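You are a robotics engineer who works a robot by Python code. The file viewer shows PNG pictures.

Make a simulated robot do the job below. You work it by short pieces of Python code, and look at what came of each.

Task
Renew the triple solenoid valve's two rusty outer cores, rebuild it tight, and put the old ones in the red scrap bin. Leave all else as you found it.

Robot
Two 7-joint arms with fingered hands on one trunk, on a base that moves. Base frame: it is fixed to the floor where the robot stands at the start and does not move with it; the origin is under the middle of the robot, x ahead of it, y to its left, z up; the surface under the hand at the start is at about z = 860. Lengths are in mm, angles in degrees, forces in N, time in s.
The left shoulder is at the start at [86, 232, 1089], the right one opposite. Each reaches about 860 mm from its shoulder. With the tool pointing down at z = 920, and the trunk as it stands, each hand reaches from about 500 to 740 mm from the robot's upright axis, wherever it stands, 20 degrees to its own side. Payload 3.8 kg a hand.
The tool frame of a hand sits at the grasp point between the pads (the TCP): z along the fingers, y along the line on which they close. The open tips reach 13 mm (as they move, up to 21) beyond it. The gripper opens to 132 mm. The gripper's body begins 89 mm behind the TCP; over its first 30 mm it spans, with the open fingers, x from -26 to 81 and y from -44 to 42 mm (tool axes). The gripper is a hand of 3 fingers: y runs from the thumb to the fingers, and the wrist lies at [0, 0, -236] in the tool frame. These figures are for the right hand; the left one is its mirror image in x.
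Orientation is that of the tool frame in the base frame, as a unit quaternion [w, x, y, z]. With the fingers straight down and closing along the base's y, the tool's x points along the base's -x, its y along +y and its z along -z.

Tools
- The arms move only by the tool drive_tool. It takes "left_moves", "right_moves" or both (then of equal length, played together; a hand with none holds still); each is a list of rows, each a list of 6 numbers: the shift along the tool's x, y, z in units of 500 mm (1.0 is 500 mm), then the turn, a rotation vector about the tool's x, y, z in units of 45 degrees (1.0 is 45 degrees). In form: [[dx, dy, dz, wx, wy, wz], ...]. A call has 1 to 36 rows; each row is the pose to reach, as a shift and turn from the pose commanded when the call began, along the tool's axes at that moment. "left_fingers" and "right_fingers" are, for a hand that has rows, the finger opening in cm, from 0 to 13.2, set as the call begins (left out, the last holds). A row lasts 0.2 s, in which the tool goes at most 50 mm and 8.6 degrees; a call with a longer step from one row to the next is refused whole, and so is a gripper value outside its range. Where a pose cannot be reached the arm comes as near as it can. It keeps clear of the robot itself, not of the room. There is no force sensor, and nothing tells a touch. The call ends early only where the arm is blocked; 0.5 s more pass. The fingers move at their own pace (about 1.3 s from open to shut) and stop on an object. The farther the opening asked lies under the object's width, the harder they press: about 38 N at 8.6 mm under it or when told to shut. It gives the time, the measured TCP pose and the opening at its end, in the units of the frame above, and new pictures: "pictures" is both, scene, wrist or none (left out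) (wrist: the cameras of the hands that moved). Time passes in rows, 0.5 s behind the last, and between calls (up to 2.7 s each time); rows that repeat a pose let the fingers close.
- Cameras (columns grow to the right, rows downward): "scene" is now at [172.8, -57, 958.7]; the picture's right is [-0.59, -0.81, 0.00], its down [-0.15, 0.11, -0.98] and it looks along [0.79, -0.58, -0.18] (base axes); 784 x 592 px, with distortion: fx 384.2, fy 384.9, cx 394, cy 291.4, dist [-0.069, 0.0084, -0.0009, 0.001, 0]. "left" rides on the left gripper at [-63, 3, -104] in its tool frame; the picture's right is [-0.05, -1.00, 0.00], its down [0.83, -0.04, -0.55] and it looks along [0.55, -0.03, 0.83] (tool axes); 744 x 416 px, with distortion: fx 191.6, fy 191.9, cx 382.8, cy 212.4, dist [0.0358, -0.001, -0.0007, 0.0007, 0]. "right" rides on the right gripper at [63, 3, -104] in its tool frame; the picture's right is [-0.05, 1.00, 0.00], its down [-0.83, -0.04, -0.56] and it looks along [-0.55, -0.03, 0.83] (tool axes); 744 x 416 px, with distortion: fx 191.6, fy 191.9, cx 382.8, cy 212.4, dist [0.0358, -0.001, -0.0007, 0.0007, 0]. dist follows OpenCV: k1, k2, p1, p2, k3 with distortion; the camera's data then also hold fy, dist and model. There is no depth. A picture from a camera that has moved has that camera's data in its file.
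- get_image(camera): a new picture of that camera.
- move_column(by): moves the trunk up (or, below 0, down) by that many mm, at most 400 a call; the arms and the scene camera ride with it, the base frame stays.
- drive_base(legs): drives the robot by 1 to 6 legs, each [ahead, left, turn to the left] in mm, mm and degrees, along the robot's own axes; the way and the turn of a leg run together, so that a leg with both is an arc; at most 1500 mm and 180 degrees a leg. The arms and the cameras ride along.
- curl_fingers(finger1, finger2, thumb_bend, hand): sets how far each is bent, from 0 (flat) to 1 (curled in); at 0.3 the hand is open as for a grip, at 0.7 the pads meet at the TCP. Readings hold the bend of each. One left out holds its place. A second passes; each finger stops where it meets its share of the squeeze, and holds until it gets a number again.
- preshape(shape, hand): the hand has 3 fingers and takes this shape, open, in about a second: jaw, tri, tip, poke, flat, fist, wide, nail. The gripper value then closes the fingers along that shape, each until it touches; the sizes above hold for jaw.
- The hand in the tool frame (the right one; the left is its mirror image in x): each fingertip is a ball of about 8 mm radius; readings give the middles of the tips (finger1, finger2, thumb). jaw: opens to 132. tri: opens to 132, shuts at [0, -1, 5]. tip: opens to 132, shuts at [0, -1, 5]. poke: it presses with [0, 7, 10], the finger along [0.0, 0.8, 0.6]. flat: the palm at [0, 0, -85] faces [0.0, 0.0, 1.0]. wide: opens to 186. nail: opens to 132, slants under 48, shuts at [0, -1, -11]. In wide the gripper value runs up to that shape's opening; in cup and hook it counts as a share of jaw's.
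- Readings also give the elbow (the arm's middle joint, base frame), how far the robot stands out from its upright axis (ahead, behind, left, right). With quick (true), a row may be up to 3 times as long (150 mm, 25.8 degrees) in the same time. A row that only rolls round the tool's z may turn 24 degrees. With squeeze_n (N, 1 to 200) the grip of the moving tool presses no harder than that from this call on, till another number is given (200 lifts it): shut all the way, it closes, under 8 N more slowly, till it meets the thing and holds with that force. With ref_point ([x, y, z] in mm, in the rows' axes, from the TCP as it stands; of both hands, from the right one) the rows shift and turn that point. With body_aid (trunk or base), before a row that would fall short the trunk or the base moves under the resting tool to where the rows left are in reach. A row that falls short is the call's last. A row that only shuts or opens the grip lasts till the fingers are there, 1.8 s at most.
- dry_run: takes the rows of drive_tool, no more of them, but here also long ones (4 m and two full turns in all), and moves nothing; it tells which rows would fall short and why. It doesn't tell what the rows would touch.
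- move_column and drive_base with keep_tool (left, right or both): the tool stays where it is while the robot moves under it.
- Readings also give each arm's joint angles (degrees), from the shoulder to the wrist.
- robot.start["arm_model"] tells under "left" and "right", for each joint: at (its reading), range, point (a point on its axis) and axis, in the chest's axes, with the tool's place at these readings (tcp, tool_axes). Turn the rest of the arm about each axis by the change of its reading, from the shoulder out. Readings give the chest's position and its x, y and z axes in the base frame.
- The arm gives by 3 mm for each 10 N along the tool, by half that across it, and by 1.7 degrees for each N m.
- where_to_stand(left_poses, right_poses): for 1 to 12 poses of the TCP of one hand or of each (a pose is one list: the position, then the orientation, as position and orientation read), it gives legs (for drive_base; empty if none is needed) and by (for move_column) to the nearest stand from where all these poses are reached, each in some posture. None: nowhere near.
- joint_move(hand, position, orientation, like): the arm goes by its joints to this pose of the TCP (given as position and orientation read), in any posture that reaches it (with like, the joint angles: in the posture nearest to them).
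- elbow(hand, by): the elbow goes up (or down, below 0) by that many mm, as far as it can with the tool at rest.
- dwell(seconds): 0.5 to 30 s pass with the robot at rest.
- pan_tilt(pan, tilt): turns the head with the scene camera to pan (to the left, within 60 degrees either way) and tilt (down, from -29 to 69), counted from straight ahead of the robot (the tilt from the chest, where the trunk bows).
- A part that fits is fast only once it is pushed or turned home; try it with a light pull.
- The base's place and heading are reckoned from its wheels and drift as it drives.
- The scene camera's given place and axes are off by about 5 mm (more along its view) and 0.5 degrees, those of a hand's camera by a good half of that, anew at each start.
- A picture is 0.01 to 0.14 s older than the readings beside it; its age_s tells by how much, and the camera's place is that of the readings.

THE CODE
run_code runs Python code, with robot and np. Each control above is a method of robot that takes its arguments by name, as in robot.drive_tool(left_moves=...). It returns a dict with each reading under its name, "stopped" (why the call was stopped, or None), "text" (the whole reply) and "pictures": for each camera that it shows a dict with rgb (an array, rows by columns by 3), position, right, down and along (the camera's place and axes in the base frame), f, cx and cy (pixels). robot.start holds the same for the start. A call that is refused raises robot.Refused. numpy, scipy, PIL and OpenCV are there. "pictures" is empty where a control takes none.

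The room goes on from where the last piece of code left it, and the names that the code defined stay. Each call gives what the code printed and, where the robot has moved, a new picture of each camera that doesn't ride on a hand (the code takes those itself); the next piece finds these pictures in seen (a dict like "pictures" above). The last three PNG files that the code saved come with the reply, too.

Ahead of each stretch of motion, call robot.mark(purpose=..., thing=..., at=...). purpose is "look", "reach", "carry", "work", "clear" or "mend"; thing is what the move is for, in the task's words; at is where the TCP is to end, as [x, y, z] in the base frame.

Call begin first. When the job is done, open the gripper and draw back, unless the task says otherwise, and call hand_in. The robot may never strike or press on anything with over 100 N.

Request:
begin()

```text
The code runs in /workdir/runs/start0.
clock: 0.0
left_position: [435.0, -63.3, 1056.9]
left_orientation: [0.0, -0.001, 1.0, 0.0]
left_gripper_width: 131.6
left_shape: jaw
left_bend: [0.3, 0.3, 0.3]
left_fingertips: [[-11.5, 73.8, 4.9], [12.1, 73.7, 4.4], [0.0, -75.0, 4.3]]
left_joint angles: [137.6, 33.6, -69.2, 84.3, -67.9, 102.1, -4.9]
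left_elbow: [382.9, 226.1, 1219.3]
right_position: [367.4, -484.2, 1142.0]
right_orientation: [0.001, 0.001, 1.0, 0.0]
right_gripper_width: 131.8
right_shape: jaw
right_bend: [0.3, 0.3, 0.3]
right_fingertips: [[12.0, 73.6, 5.0], [-11.8, 74.3, 4.6], [0.3, -74.8, 3.4]]
right_joint angles: [48.5, 134.6, -9.5, 86.2, -48.9, 105.4, 94.0]
right_elbow: [81.9, -481.2, 1279.2]
trunk travel left (down, up): [-375.0, 107.0]
robot x, y, heading: [2.1, -3.0, 0.2]
stands out: [522.0, 280.0, 304.0, 570.0]
chest position: [40.6, 0.8, 1074.7]
chest axes: [[0.8929, 0.0, -0.4503], [0.0, 1.0, 0.0], [0.4503, 0.0, 0.8929]]
head pan, tilt: [-36.1, 10.5]
at 0 s; pictures: scene
```

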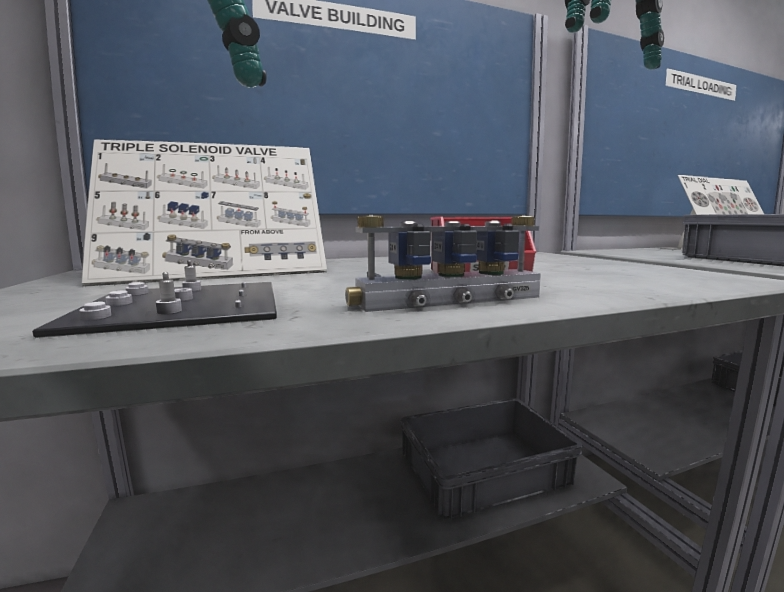

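```python
import numpy as np, cv2, json
from PIL import Image
print(robot.start.keys())
print(robot.start['arm_model'])
print(robot.start['text'])
P={}
for c in ['scene','left','right']:
    r=robot.get_image(camera=c)
    print(r.keys())
    p=r['pictures'][c]; P[c]=p
    print({k:v for k,v in p.items() if k!='rgb'})
Image.fromarray(P['left']['rgb']).resize((1488,832),Image.LANCZOS).save('l.png')
Image.fromarray(P['right']['rgb']).resize((1488,832),Image.LANCZOS).save('r.png')
Image.fromarray(P['scene']['rgb'][130:290,70:340]).resize((1620,960),Image.LANCZOS).save('s.png')
```

```text
dict_keys(['stopped', 'text', 'clock', 'left_position', 'left_orientation', 'left_gripper_width', 'left_shape', 'left_bend', 'left_fingertips', 'left_joint angles', 'left_elbow', 'right_position', 'right_orientation', 'right_gripper_width', 'right_shape', 'right_bend', 'right_fingertips', 'right_joint angles', 'right_elbow', 'trunk travel left (down, up)', 'robot x, y, heading', 'stands out', 'chest position', 'chest axes', 'head pan, tilt', 'pictures', 'arm_model'])
{'left': {'at': [137.57, 33.59, -69.17, 84.25, -67.92, 102.09, -4.87], 'range': [[-66.0, 170.0], [-23.0, 147.0], [-147.0, 147.0], [2.0, 144.0], [-164.0, 164.0], [-115.0, 115.0], [-172.0, 172.0]], 'point': [[20.0, 173.9, 0.0], [33.8, 232.4, 33.9], [96.4, 238.3, 107.4], [239.9, 222.8, 283.3], [257.4, 134.7, 326.7], [253.5, -62.4, 372.4], [278.3, -62.4, 323.3]], 'axis': [[0.0, -0.9553, -0.2955], [-0.7381, -0.1994, 0.6446], [-0.6473, -0.0604, -0.7599], [0.7576, -0.1615, -0.6325], [0.0193, 0.974, -0.2256], [0.8894, 0.0864, 0.4489], [-0.4507, 0.0006, 0.8927]], 'slides': [False, False, False, False, False, False, False], 'tcp': [360.0, -62.6, 161.4], 'tool_axes': [[-0.8927, -0.0016, -0.4507], [-0.0011, 1.0, -0.0012], [0.4507, -0.0006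, -0.8927]]}, 'right': {'at': [48.51, 134.62, -9.54, 86.22, -48.9, 105.4, 93.95], 'range': [[-66.0, 170.0], [-23.0, 147.0], [-147.0, 147.0], [2.0, 144.0], [-164.0, 164.0], [-115.0, 115.0], [-172.0, 172.0]], 'point': [[20.0, -173.9, 0.0], [35.3, -240.9, 6.6], [1.9, -314.2, 60.1], [-53.4, -481.7, 203.9], [5.3, -498.0, 282.9], [154.9, -484.6, 418.5], [179.7, -484.6, 369.4]], 'axis': [[0.0, -0.9553, 0.2955], [-0.6625, -0.2214, -0.7156], [-0.345, -0.7578, 0.5539], [-0.5458, 0.6421, 0.5384], [0.7392, 0.0663, 0.6702], [-0.0614, 0.9976, -0.031], [0.4503, 0.0, -0.8929]], 'slides': [False, False, False, False, False, False, False], 'tcp': [261.4, -484.6, 207.5], 'tool_axes': [[-0.8929, 0.0001, -0.4503], [0.0001, 1.0, 0.0], [0.4503, 0.0, -0.8929]]}}
clock: 0.0
left_position: [435.0, -63.3, 1056.9]
left_orientation: [0.0, -0.001, 1.0, 0.0]
left_gripper_width: 131.6
left_shape: jaw
left_bend: [0.3, 0.3, 0.3]
left_fingertips: [[-11.5, 73.8, 4.9], [12.1, 73.7, 4.4], [0.0, -75.0, 4.3]]
left_joint angles: [137.6, 33.6, -69.2, 84.3, -67.9, 102.1, -4.9]
left_elbow: [382.9, 226.1, 1219.3]
right_position: [367.4, -484.2, 1142.0]
right_orientation: [0.001, 0.001, 1.0, 0.0]
right_gripper_width: 131.8
right_shape: jaw
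right_bend: [0.3, 0.3, 0.3]
right_fingertips: [[12.0, 73.6, 5.0], [-11.8, 74.3, 4.6], [0.3, -74.8, 3.4]]
right_joint angles: [48.5, 134.6, -9.5, 86.2, -48.9, 105.4, 94.0]
right_elbow: [81.9, -481.2, 1279.2]
trunk travel left (down, up): [-375.0, 107.0]
robot x, y, heading: [2.1, -3.0, 0.2]
stands out: [522.0, 280.0, 304.0, 570.0]
chest position: [40.6, 0.8, 1074.7]
chest axes: [[0.8929, 0.0, -0.4503], [0.0, 1.0, 0.0], [0.4503, 0.0, 0.8929]]
head pan, tilt: [-36.1, 10.5]
dict_keys(['stopped', 'text', 'taken', 'pictures'])
{'position': array([172.8, -57. , 958.7]), 'right': array([-0.5898, -0.8075,  0.    ]), 'down': array([-0.1474,  0.1077, -0.9832]), 'along': array([ 0.794 , -0.5799, -0.1825]), 'f': 384.2, 'cx': 394.0, 'cy': 291.4, 'fy': 384.9, 'dist': array([-0.069 ,  0.0084, -0.0009,  0.001 ,  0.    ]), 'model': 'radial', 'age_s': 0.014}
dict_keys(['stopped', 'text', 'taken', 'pictures'])
{'position': array([ 496.9,  -58.6, 1159.1]), 'right': array([ 0.0542, -0.9986,  0.0017]), 'down': array([-0.8311, -0.0441,  0.5545]), 'along': array([-0.5536, -0.0315, -0.8322]), 'f': 191.6, 'cx': 382.8, 'cy': 212.4, 'fy': 191.9, 'dist': array([ 0.0358, -0.001 , -0.0007,  0.0007,  0.    ]), 'model': 'radial', 'age_s': 0.028}
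dict_keys(['stopped', 'text', 'taken', 'pictures'])
{'position': array([ 304.2, -482.2, 1244.9]), 'right': array([ 5.150e-02,  9.986e-01, -2.000e-04]), 'down': array([ 0.8308, -0.0428,  0.5549]), 'along': array([ 0.5541, -0.0287, -0.8319]), 'f': 191.6, 'cx': 382.8, 'cy': 212.4, 'fy': 191.9, 'dist': array([ 0.0358, -0.001 , -0.0007,  0.0007,  0.    ]), 'model': 'radial', 'age_s': 0.023}
at 0 s; pictures: l.png, r.png, s.png
```

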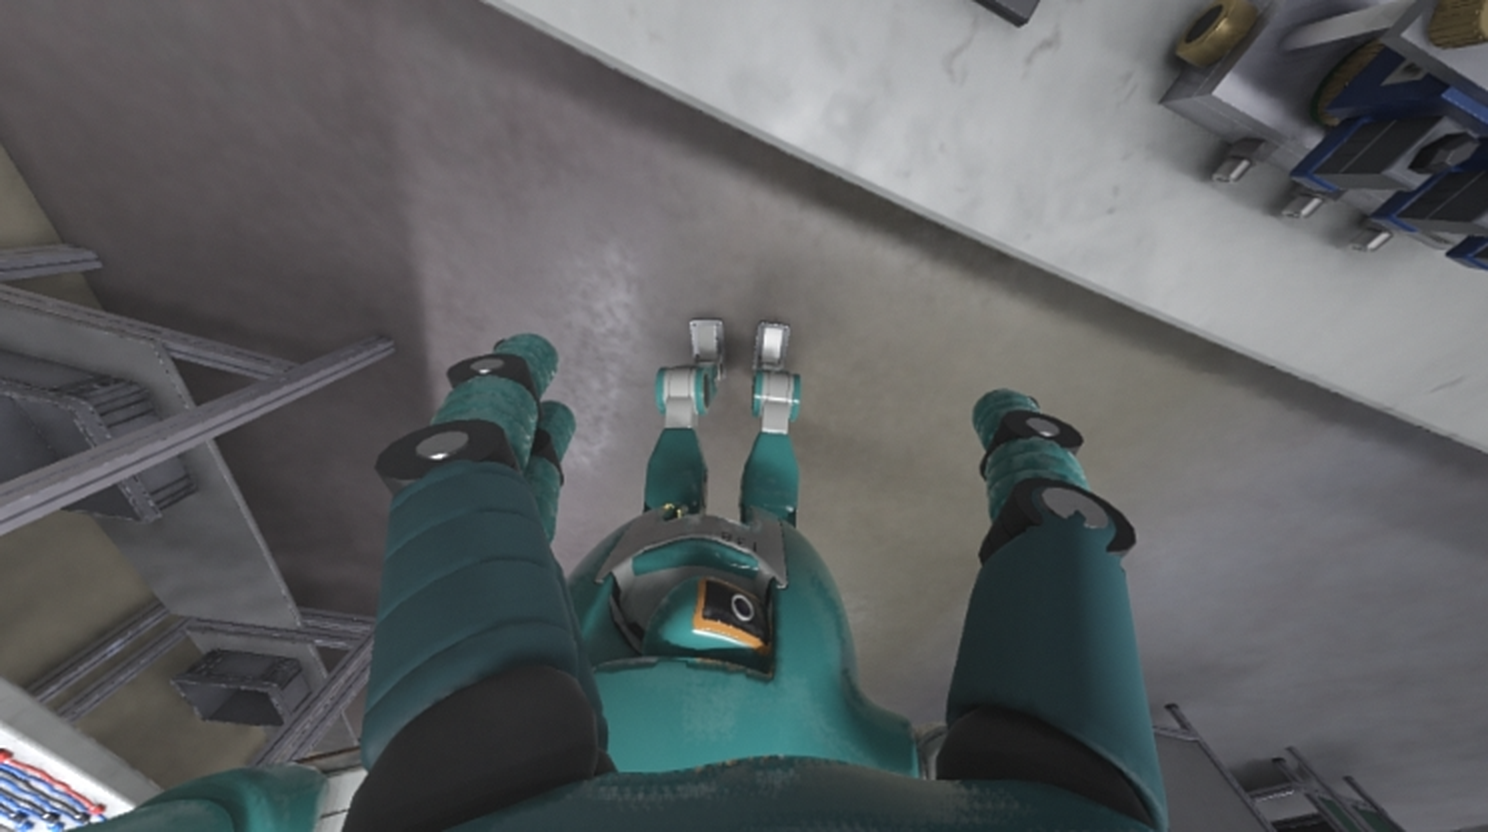

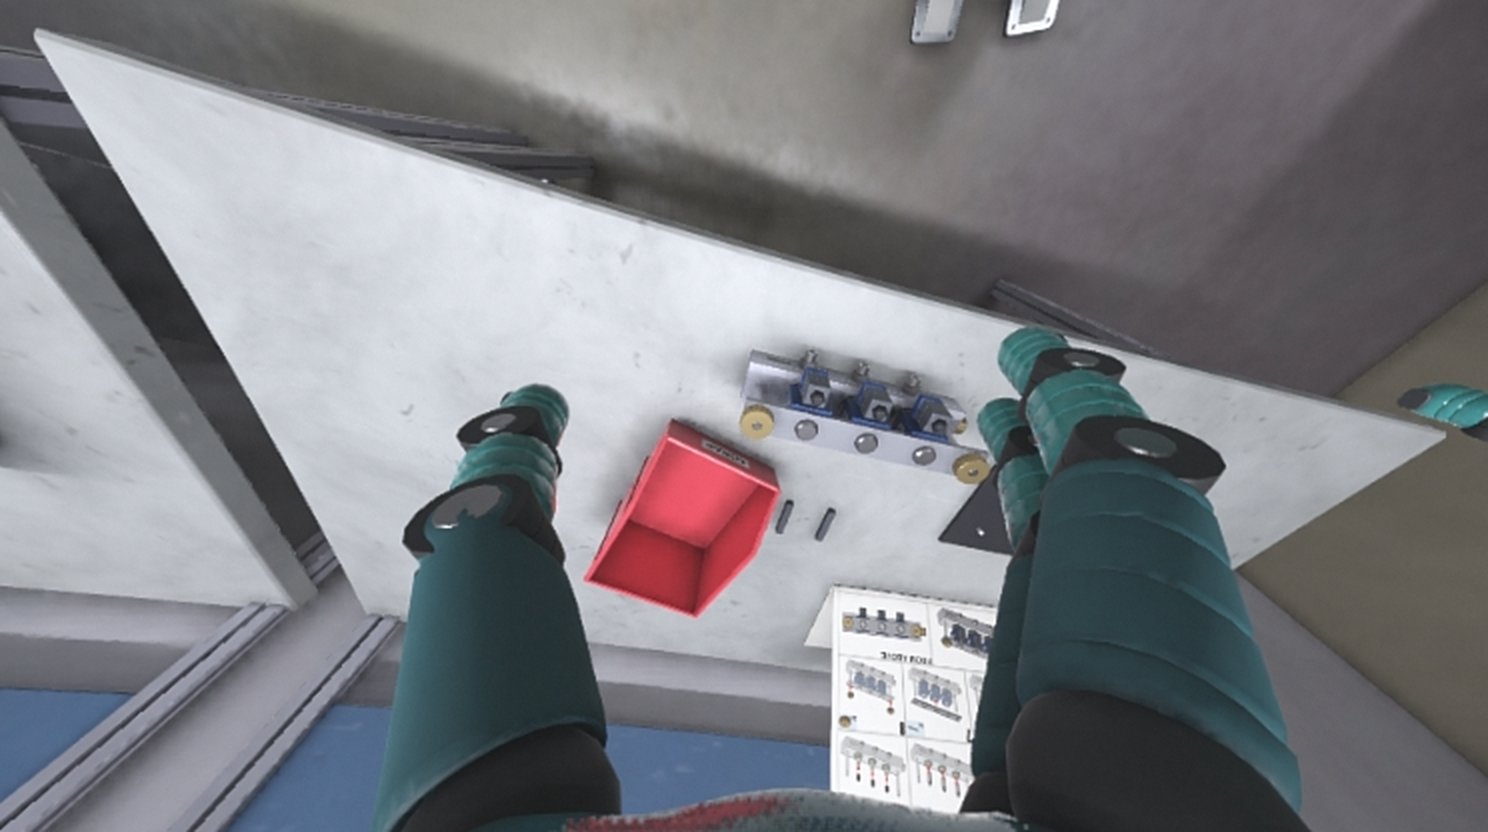

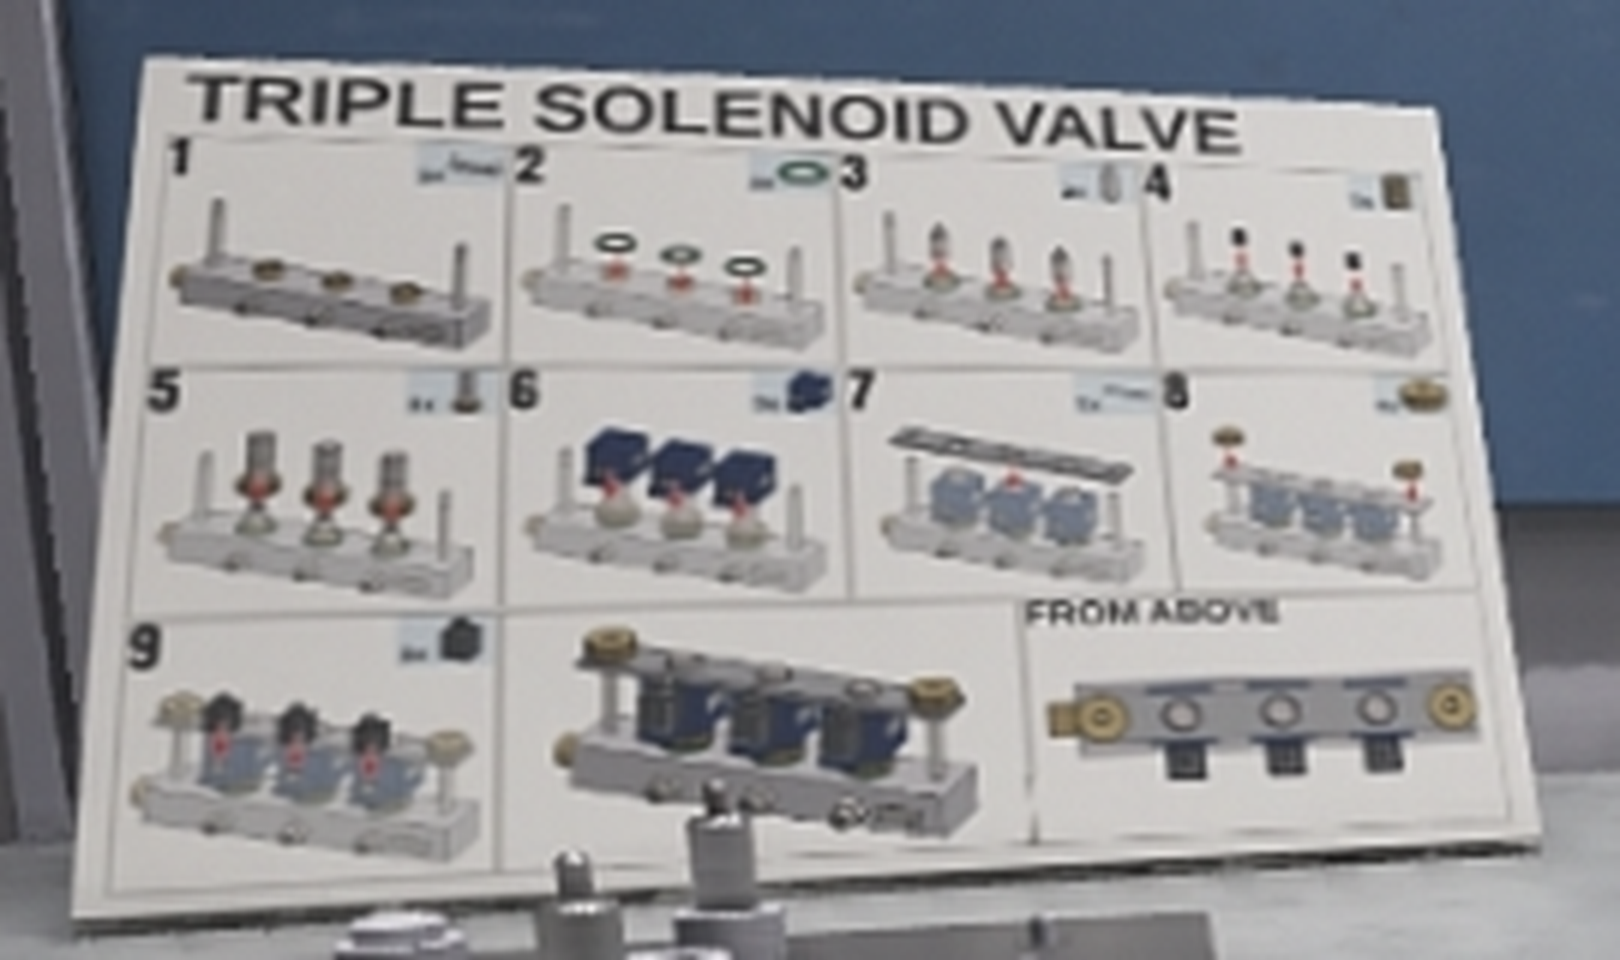

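```python
def grab(c,n=6):
    acc=None
    for i in range(n):
        p=robot.get_image(camera=c)['pictures'][c]
        a=p['rgb'].astype(np.float32)
        acc=a if acc is None else acc+a
    p=dict(p); p['rgb']=np.clip(acc/n+0.5,0,255).astype(np.uint8)
    return p
def crop(p,x0,y0,x1,y1,s,name,grid=0,gamma=1.0):
    from PIL import ImageDraw
    a=p['rgb'][y0:y1,x0:x1]
    if gamma!=1.0: a=(255*(a/255.)**gamma).astype(np.uint8)
    im=Image.fromarray(a).resize((int((x1-x0)*s),int((y1-y0)*s)),Image.BICUBIC)
    if grid:
        d=ImageDraw.Draw(im)
        for x in range((x0//grid+1)*grid,x1,grid):
            X=(x-x0+0.5)*s; d.line([(X,0),(X,8)],fill=(255,255,0)); d.text((X+2,8),str(x),fill=(255,255,0))
        for y in range((y0//grid+1)*grid,y1,grid):
            Y=(y-y0+0.5)*s; d.line([(0,Y),(8,Y)],fill=(255,255,0)); d.text((10,Y-5),str(y),fill=(255,255,0))
    im.save(name); return im
S0=grab('scene');L0=grab('left');R0=grab('right')
crop(S0,335,200,555,325,7,'a.png',10,0.8)
crop(S0,20,250,290,345,6,'b.png',10,0.8)
crop(R0,280,160,520,320,6,'c.png',10,0.9)
```

```text
at 0 s; pictures: a.png, b.png, c.png
```

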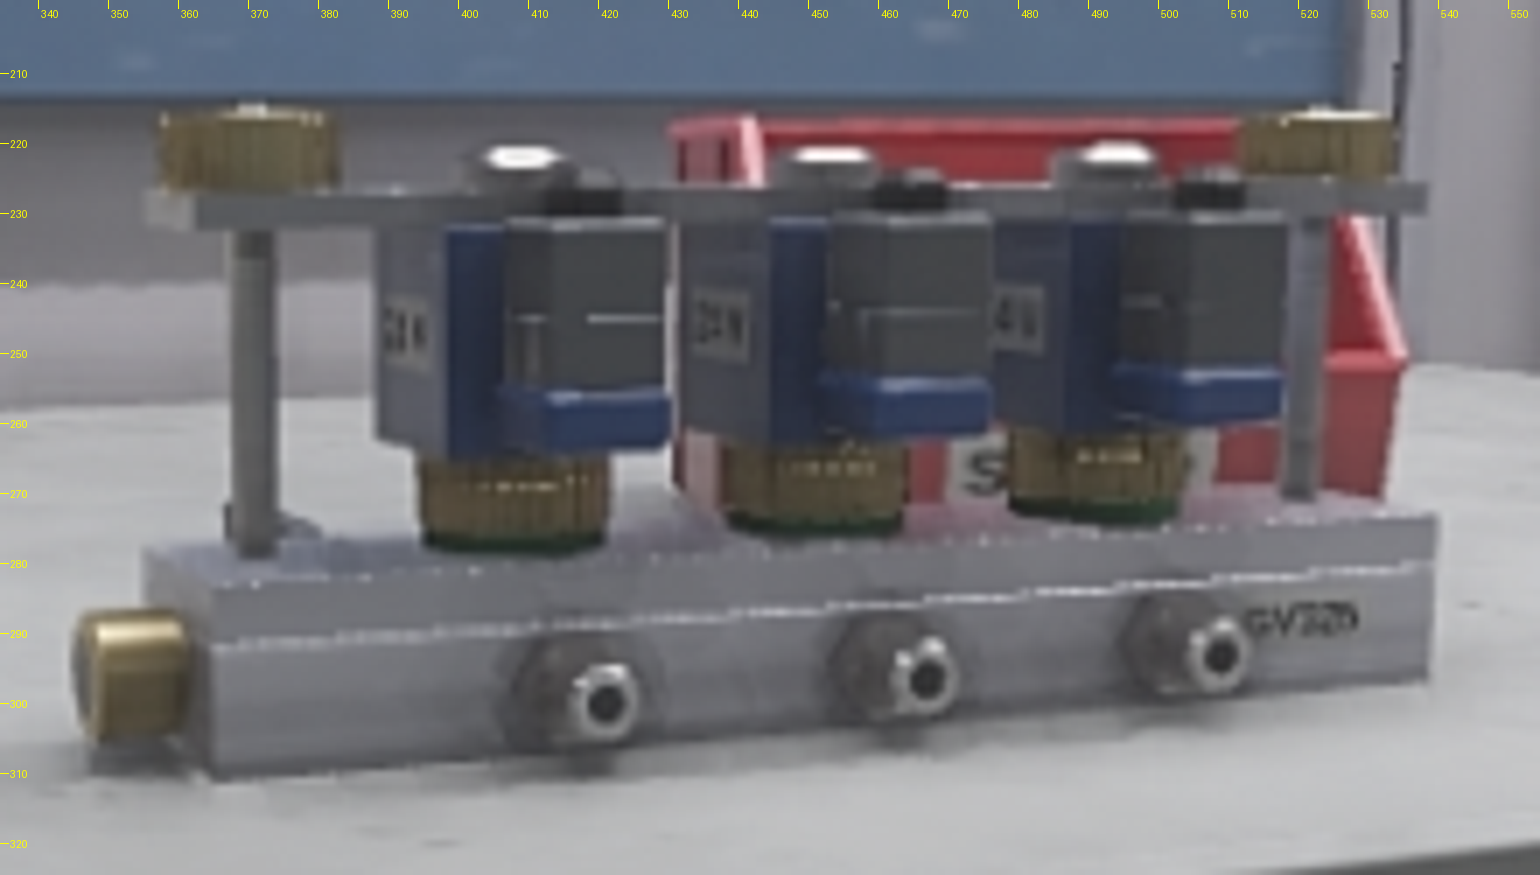

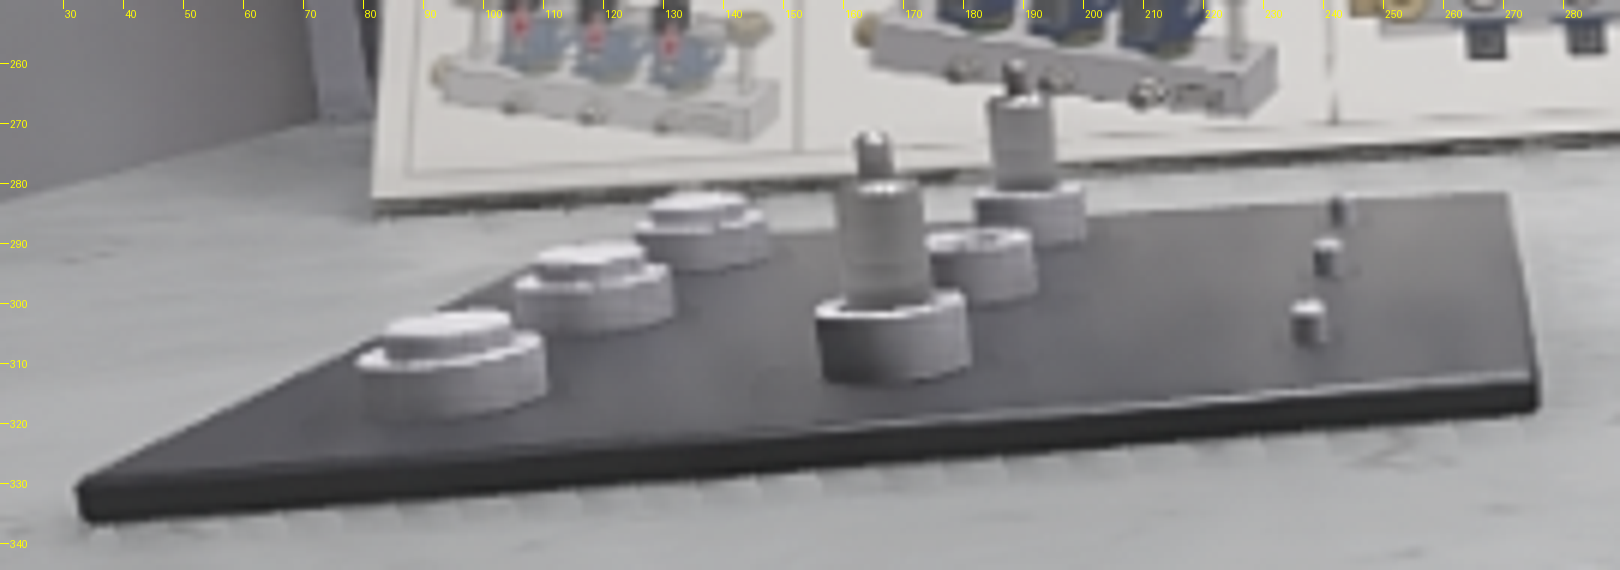

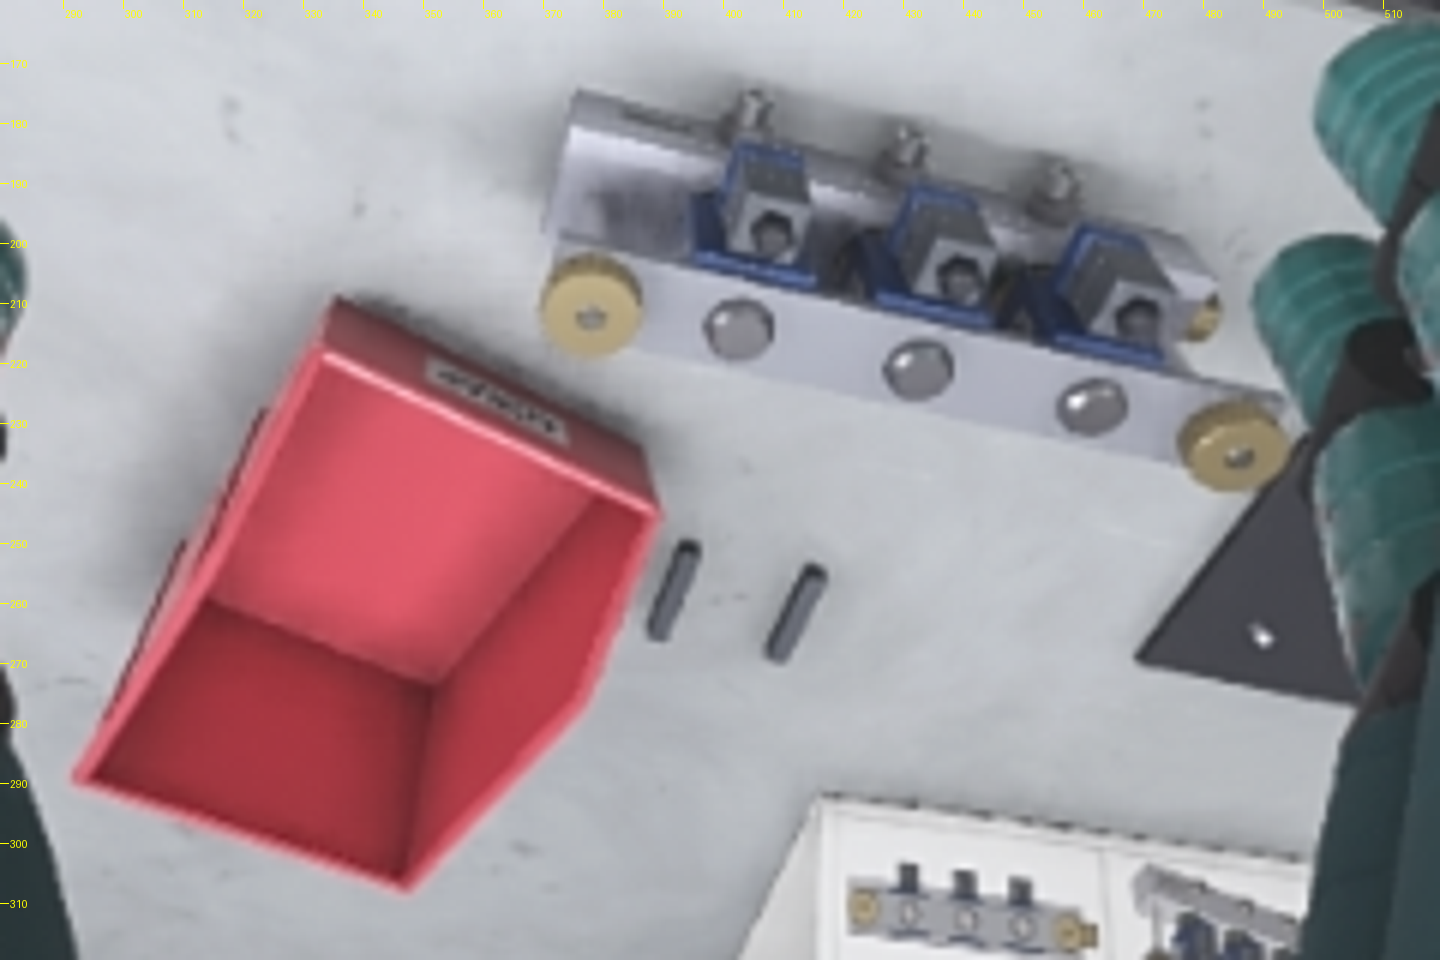

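```python
def Kof(p): return np.array([[p['f'],0,p['cx']],[0,p['fy'],p['cy']],[0,0,1.]])
def Rof(p):
    R=np.array([p['right'],p['down'],p['along']]); U,_,Vt=np.linalg.svd(R); return U@Vt
def ray(p,u,v):
    n=cv2.undistortPointsIter(np.array([[[u,v]]],float),Kof(p),np.array(p['dist']),None,None,(3,100,1e-9))[0,0]
    d=Rof(p).T@np.array([n[0],n[1],1.]); return np.array(p['position'],float),d/np.linalg.norm(d)
def onz(p,u,v,z):
    o,d=ray(p,u,v); return o+d*(z-o[2])/d[2]
def proj(p,X):
    X=np.atleast_2d(np.array(X,float)); c=(X-p['position'])@Rof(p).T
    uv,_=cv2.projectPoints(c,np.zeros(3),np.zeros(3),Kof(p),np.array(p['dist'])); return uv[:,0,:]
def tri(*obs):
    A=np.zeros((3,3));b=np.zeros(3);rs=[]
    for p,u,v in obs:
        o,d=ray(p,u,v);M=np.eye(3)-np.outer(d,d);A+=M;b+=M@o;rs.append((o,M))
    X=np.linalg.solve(A,b); return X,[round(float(np.linalg.norm(M@(X-o))),1) for o,M in rs]
np.set_printoptions(precision=1,suppress=True,linewidth=150)
print('nutL top',tri((S0,370.3,215),(R0,486,235.5)))
print('nutR top',tri((S0,523.3,215),(R0,378,212.3)))
print('tube1',tri((S0,408.5,221.5),(R0,461.7,227.5)))
print('tube2',tri((S0,452.5,221.5),(R0,432.7,221.3)))
print('tube3',tri((S0,493,221.3),(R0,402.8,214.5)))
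print('corner FR bottom',tri((S0,538.7,297),(R0,375.7,174.5)))
print('plug1',tri((S0,418,224.5),(R0,469,212.5)))
print('plug3',tri((S0,507.5,224),(R0,408.3,198)))
print('tray back right',tri((S0,270.5,282),(R0,469,269)))
print('peg3',tri((S0,242.5,283),(R0,490,265.5)))
print('corner FL bottom', tri((S0,365,311),(L0,581,51)))
for nm,uv in dict(stickA1=(394,250.5),stickA2=(389,265.5),stickB1=(415,254.5),stickB2=(409,269),bin1=(335,209),bin2=(386,234),tA=(18,15),tB=(722,217),tC=(185,307)).items():
    print(nm,onz(R0,*uv,860))
for nm,uv in dict(trayFL=(33,336),trayFR=(275.5,318),core1=(168.5,311),core2=(182,298),core3=(191,288.5),peg1=(237.5,307),peg2=(240.5,295.5),peg3=(242.5,287)).items():
    print(nm,onz(S0,*uv,860),onz(S0,*uv,865))
```

```text
nutL top (array([ 552.8, -300.4,  964.7]), [0.3, 0.3])
nutR top (array([ 488.8, -500.4,  966.2]), [0.4, 0.4])
tube1 (array([ 537.8, -344.9,  957.1]), [0.1, 0.1])
tube2 (array([ 520.4, -400.7,  957.1]), [0.1, 0.1])
tube3 (array([ 502.3, -456. ,  957.4]), [0.1, 0.1])
corner FR bottom (array([ 462.3, -506.2,  858.9]), [1.2, 1.2])
plug1 (array([ 507.5, -335.3,  953.4]), [0.8, 0.8])
plug3 (array([ 470.9, -446.1,  954.1]), [0.7, 0.7])
tray back right (array([ 772.5, -251.7,  862.5]), [0.2, 0.2])
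peg3 (array([ 749.7, -201.6,  869.5]), [0.9, 0.9])
corner FL bottom (array([ 535.5, -284.4,  858.7]), [3.4, 3.4])
stickA1 [ 689.1 -471.   860. ]
stickA2 [ 749.5 -486.9  860. ]
stickB1 [ 707.6 -412.2  860. ]
stickB2 [ 767.7 -427.7  860. ]
bin1 [ 545.  -608.7  860. ]
bin2 [ 628.6 -490.6  860. ]
tA [ 219.4 -967.8  860. ]
tB [613.2 265.5 860. ]
tC [  912.1 -1187.5   860. ]
trayFL [615.3  22.3 860. ] [592.9  18.3 865. ]
trayFR [ 553.  -183.3  860. ] [ 533.7 -176.9  865. ]
core1 [653.9 -93.9 860. ] [629.5 -92.  865. ]
core2 [ 727.6 -117.2  860. ] [ 699.5 -114.1  865. ]
core3 [ 800.  -138.6  860. ] [ 768.2 -134.5  865. ]
peg1 [ 629.2 -164.2  860. ] [ 606.1 -158.8  865. ]
peg2 [ 699.3 -185.7  860. ] [ 672.6 -179.2  865. ]
peg3 [ 766.9 -206.1  860. ] [ 736.8 -198.6  865. ]
at 0 s; pictures: none, as the robot has not moved
```

```python
from scipy.spatial.transform import Rotation as Rot
from scipy.optimize import least_squares
AM=robot.start['arm_model']
def q2R(q): return Rot.from_quat([q[1],q[2],q[3],q[0]]).as_matrix()
def R2q(R):
    q=Rot.from_matrix(R).as_quat(); return [float(q[3]),float(q[0]),float(q[1]),float(q[2])]
def Rz(a): return Rot.from_euler('z',a,degrees=True).as_matrix()
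RD=np.diag([-1.,1,-1])
def Rdown(yaw): return Rz(yaw)@RD
def rod(a,t):
    K=np.array([[0,-a[2],a[1]],[a[2],0,-a[0]],[-a[1],a[0],0]]);return np.eye(3)+np.sin(t)*K+(1-np.cos(t))*K@K
def fk_chest(h,q,full=False):
    m=AM[h];R=np.eye(3);t=np.zeros(3);pts=[];axs=[]
    for i in range(7):
        a=np.array(m['axis'][i]);a=a/np.linalg.norm(a);p=np.array(m['point'][i])
        pts.append(R@p+t);axs.append(R@a)
        Ri=rod(a,np.radians(q[i]-m['at'][i]))
        t=R@(p-Ri@p)+t;R=R@Ri
    T=np.array(m['tool_axes']).T
    out=(R@np.array(m['tcp'])+t,R@T)
    return out+(pts,axs) if full else out
def chest(r): return np.array(r['chest position']),np.array(r['chest axes']).T
cp,cR=chest(robot.start)
for h in ['left','right']:
    p,R=fk_chest(h,robot.start[h+'_joint angles']);print(cp+cR@p,np.round(cR@R,2))
O=np.array([520.4,-400.7,0]);HD=-17.7
def W(u,w,z): return O+Rz(HD)@np.array([w,u,z])
def pose(p,yaw): return [float(x) for x in p]+R2q(Rdown(yaw))
lp=[pose(W(105,0,965),HD),pose(W(58,0,905),HD),pose(W(330,20,890),HD),pose(W(330,167,890),HD),pose(W(-58,0,905),HD),pose(W(105,0,1040),HD)]
rp=[pose(W(-105,0,965),HD),pose(W(-58,0,905),HD),pose(W(17,213,875),HD),pose(W(0,0,1040),HD),pose(W(-140,150,960),HD)]
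print(robot.where_to_stand(left_poses=lp,right_poses=rp))
print(robot.where_to_stand(left_poses=lp))
print(robot.where_to_stand(right_poses=rp))
```

```text
[ 434.5  -61.7 1056.7] [[-1. -0.  0.]
 [-0.  1.  0.]
 [-0.  0. -1.]]
[ 367.6 -483.7 1142.4] [[-1.  0.  0.]
 [ 0.  1.  0.]
 [-0.  0. -1.]]
{'stopped': None, 'text': 'legs: [[225.0, -300.0, 0.0]]\nby: 0.0', 'legs': [[225.0, -300.0, 0.0]], 'by': 0.0, 'pictures': {}}
{'stopped': None, 'text': 'legs: [[225.0, -225.0, 0.0]]\nby: 0.0', 'legs': [[225.0, -225.0, 0.0]], 'by': 0.0, 'pictures': {}}
{'stopped': None, 'text': 'legs: [[225.0, 0.0, 0.0]]\nby: 0.0', 'legs': [[225.0, 0.0, 0.0]], 'by': 0.0, 'pictures': {}}
at 0 s; pictures: scene
```

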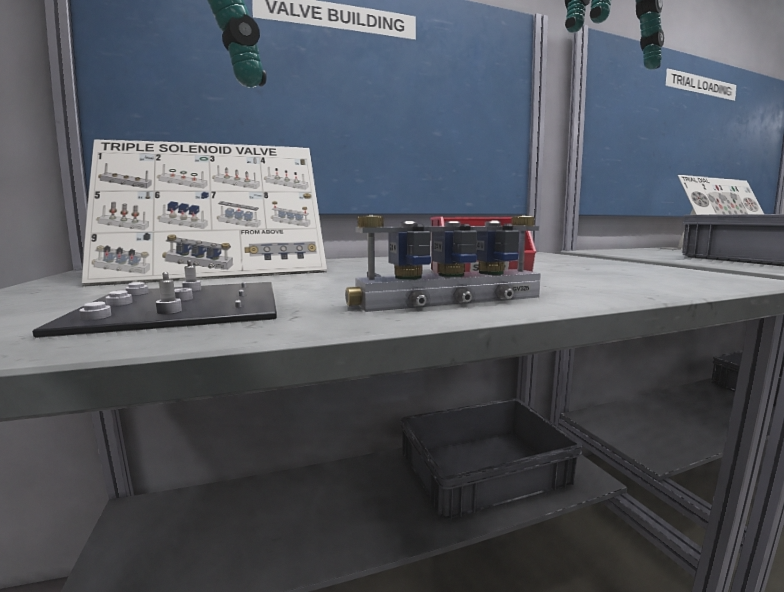

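```python
import time
def ik(h,p,R,q0,cp,cR,free_yaw=False,wreg=0.0,margin=2,iters=80):
    m=AM[h];lo=np.array(m['range'])[:,0]+margin;hi=np.array(m['range'])[:,1]-margin
    pt=cR.T@(np.array(p)-cp);Rt=cR.T@R
    q=np.clip(np.array(q0,float),lo,hi);mid=(lo+hi)/2;hw=(hi-lo)/2
    for it in range(iters):
        P_,R_,pts,axs=fk_chest(h,q,True)
        ew=Rot.from_matrix(Rt@R_.T).as_rotvec() if not free_yaw else np.cross(R_[:,2],Rt[:,2])
        e=np.r_[(pt-P_)/300,ew]
        J=np.array([np.r_[np.cross(a,P_-b)/300,a] for a,b in zip(axs,pts)]).T
        if free_yaw:
            z=Rt[:,2];J[3:]=(np.eye(3)-np.outer(z,z))@J[3:]
        act=np.ones(7)
        for k in range(3):
            Ja=J*act;Ji=Ja.T@np.linalg.inv(Ja@Ja.T+1e-4*np.eye(6))
            g=-wreg*((q-mid)/hw)**7*act*(it<iters-10)
            dq=np.degrees(Ji@e+(np.eye(7)-Ji@Ja)@g)
            s=np.max(np.abs(dq)); dq=dq*min(1,15/max(s,1e-9))
            bad=((q+dq>hi)&(q>=hi-1e-6))|((q+dq<lo)&(q<=lo+1e-6))
            if not bad.any():break
            act[bad]=0
        q=np.clip(q+dq,lo,hi)
        if np.linalg.norm(e)<1e-4 and (wreg==0 or s<0.05):break
    r=np.array(m['range']);mg=np.minimum(q-r[:,0],r[:,1]-q)
    return q,np.linalg.norm(e)*300,mg
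def Ry(a): return Rot.from_euler('y',a,degrees=True).as_matrix()
t=time.time()
for nm,(c_p,c_R) in dict(now=(np.array([38.5,3.8,1074.7]),cR),up=(np.array([0,0,1181.]),Ry(5))).items():
  for z in [880,965,1050]:
    print(nm,z,'left arm; rows x, cols y=-200..300')
    for x in [300,350,400,450,500,550,600,650,700]:
        row=[]
        for y in [-200,-100,0,100,200,300]:
            q,e,mg=ik('left',[x,y,z],RD,robot.start['left_joint angles'],c_p,c_R,True,0.5,iters=50)
            row.append('%3d'%mg[:6].min() if e<1 else '  .')
        print(x,' '.join(row))
print(time.time()-t)
```

```text
now 880 left arm; rows x, cols y=-200..300
300  30  33  15   2   .   2
350  31  35  22  10   4   5
400  31  35  31  20  14  15
450  28  34  35  30  25  26
500  23  33  34  34  33  33
550   .  31  33  33  33  32
600   .  25  31  32  32  31
650   .   .  27  30  30  30
700   .   .   .   .  25  22
now 965 left arm; rows x, cols y=-200..300
300  27  29  18   6   .   3
350  27  29  26  14   8   9
400  26  29  29  24  18  19
450  25  28  29  28  26  23
500  21  27  28  28  26  24
550   .  24  27  27  26  24
600   .   .  25  26  25  24
650   .   .  10  23  23  23
700   .   .   .   .   .   .
now 1050 left arm; rows x, cols y=-200..300
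300  20  22  23  15   9   9
350  19  22  22  20  16  10
400  18  21  22  20  16  11
450  16  20  21  20  17  13
500   .  19  21  20  17  14
550   .  16  19  19  18  15
600   .   .  16  18  17  16
650   .   .   .  13  15  14
700   .   .   .   .   .   .
up 880 left arm; rows x, cols y=-200..300
300  20  37  23  11   4   5
350  20  38  32  20  14  15
400  18  38  42  30  25  26
450  13  36  44  42  37  37
500   .  31  42  43  43  43
550   .  21  40  42  42  42
600   .   .  30  39  40  40
650   .   .   .   .  27  25
700   .   .   .   .   .   .
up 965 left arm; rows x, cols y=-200..300
300  25  38  21   8   2   3
350  25  42  29  18  12  13
400  23  41  39  28  23  24
450  18  39  40  40  35  36
500   .  35  38  38  38  37
550   .  26  36  37  37  36
600   .   .  31  34  34  34
650   .   .   .   8  30  30
700   .   .   .   .   .   .
up 1050 left arm; rows x, cols y=-200..300
300  29  40  23  11   5   6
350  28  38  32  20  15  16
400  26  37  38  30  25  26
450  20  35  36  35  33  31
500   .  31  34  34  33  31
550   .  24  31  32  31  30
600   .   .  24  28  29  28
650   .   .   .   .  23  22
700   .   .   .   .   .   .
4.727444887161255
at 0 s; pictures: none, as the robot has not moved
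```

```python
robot.mark(purpose="reach",thing="triple solenoid valve",at=[520,-400,1150])
r=robot.move_column(by=90);print(r['text'])
r=robot.drive_base(legs=[[163,-220,-17.9]]);print(r['text'])
S1a=r['pictures']['scene']
r=robot.pan_tilt(pan=8,tilt=22);print(r['text'])
last=r
```

```text
clock: 1.6
left_position: [436.5, -62.7, 1143.8]
left_orientation: [0.0, -0.001, 1.0, 0.0]
left_gripper_width: 131.6
left_shape: jaw
left_bend: [0.3, 0.3, 0.3]
left_fingertips: [[-11.5, 73.8, 4.9], [12.1, 73.7, 4.4], [0.0, -75.0, 4.3]]
left_joint angles: [119.7, 27.0, -66.0, 74.5, -73.4, 103.8, -12.9]
left_elbow: [342.7, 211.5, 1301.4]
right_position: [369.3, -484.9, 1231.1]
right_orientation: [0.0, 0.0, 1.0, 0.001]
right_gripper_width: 131.8
right_shape: jaw
right_bend: [0.3, 0.3, 0.3]
right_fingertips: [[12.0, 73.6, 5.0], [-11.8, 74.3, 4.6], [0.3, -74.8, 3.4]]
right_joint angles: [7.3, 142.6, 0.0, 77.1, -37.7, 95.5, 84.2]
right_elbow: [75.6, -441.1, 1416.2]
trunk travel left (down, up): [-465.0, 17.0]
robot x, y, heading: [2.2, -3.0, 0.2]
stands out: [525.0, 280.0, 303.0, 571.0]
chest position: [0.0, 0.3, 1169.1]
chest axes: [[0.979, 0.0002, -0.2039], [-0.0001, 1.0, 0.0001], [0.2039, -0.0001, 0.979]]
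head pan, tilt: [-36.1, 10.5]
clock: 4.6
left_position: [520.4, -440.1, 1146.0]
left_orientation: [0.001, 0.156, 0.988, 0.0]
left_gripper_width: 131.6
left_shape: jaw
left_bend: [0.3, 0.3, 0.3]
left_fingertips: [[-11.5, 73.8, 4.9], [12.1, 73.7, 4.4], [0.0, -75.0, 4.3]]
left_joint angles: [119.7, 27.0, -66.0, 74.6, -73.3, 103.7, -12.8]
left_elbow: [515.4, -150.1, 1304.1]
right_position: [326.0, -820.0, 1229.7]
right_orientation: [-0.001, 0.158, 0.987, 0.001]
right_gripper_width: 131.8
right_shape: jaw
right_bend: [0.3, 0.3, 0.3]
right_fingertips: [[12.0, 73.6, 5.0], [-11.8, 74.3, 4.6], [0.3, -74.8, 3.4]]
right_joint angles: [7.4, 142.5, -0.1, 77.4, -37.7, 95.3, 84.4]
right_elbow: [66.4, -684.1, 1415.3]
trunk travel left (down, up): [-465.0, 17.0]
robot x, y, heading: [128.0, -245.5, -18.1]
stands out: [522.0, 280.0, 302.0, 570.0]
chest position: [123.5, -244.3, 1169.7]
chest axes: [[0.9312, -0.3037, -0.2015], [0.3101, 0.9507, 0.0003], [0.1914, -0.0627, 0.9795]]
head pan, tilt: [-36.1, 10.5]
clock: 6.1
left_position: [520.3, -439.9, 1146.3]
left_orientation: [0.002, 0.156, 0.988, -0.001]
left_gripper_width: 131.6
left_shape: jaw
left_bend: [0.3, 0.3, 0.3]
left_fingertips: [[-11.5, 73.8, 4.9], [12.1, 73.7, 4.4], [0.0, -75.0, 4.3]]
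left_joint angles: [119.7, 27.0, -66.0, 74.6, -73.3, 103.8, -12.8]
left_elbow: [515.4, -150.1, 1304.1]
right_position: [325.9, -819.8, 1230.1]
right_orientation: [0.0, 0.158, 0.987, 0.001]
right_gripper_width: 131.8
right_shape: jaw
right_bend: [0.3, 0.3, 0.3]
right_fingertips: [[12.0, 73.6, 5.0], [-11.8, 74.3, 4.6], [0.3, -74.8, 3.4]]
right_joint angles: [7.4, 142.5, -0.1, 77.4, -37.7, 95.3, 84.4]
right_elbow: [64.0, -684.5, 1419.3]
trunk travel left (down, up): [-465.0, 17.0]
robot x, y, heading: [128.0, -245.7, -18.1]
stands out: [522.0, 280.0, 303.0, 570.0]
chest position: [123.4, -244.1, 1169.8]
chest axes: [[0.9312, -0.3038, -0.2012], [0.3102, 0.9507, 0.0], [0.1913, -0.0624, 0.9795]]
head pan, tilt: [8.0, 22.0]
at 6 s; pictures: scene
```

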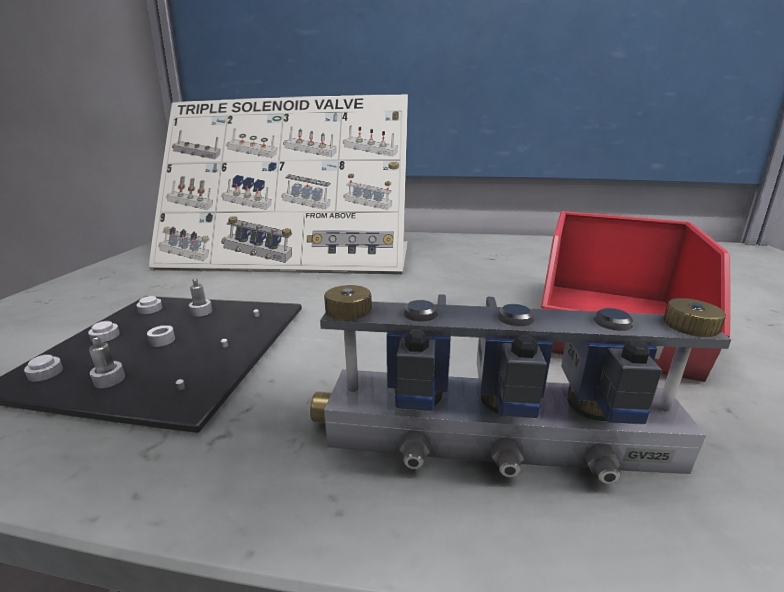

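```python
S1=grab('scene');L1=grab('left');R1=grab('right')
for p in (S1,L1,R1): print(p['position'],np.round(p['along'],3).tolist())
crop(S1,300,270,750,500,3.6,'a.png',20,0.8)
crop(S1,145,90,415,275,6,'b.png',0,1.0)
crop(L1,150,0,600,260,3.5,'c.png',20,0.9)
```

```text
[ 322.5 -295.  1056.3] [0.913, -0.162, -0.375]
[ 579.9 -453.5 1248.5] [-0.534, 0.142, -0.834]
[ 266.9 -797.5 1335.3] [0.519, -0.197, -0.832]
at 6 s; pictures: a.png, b.png, c.png
```

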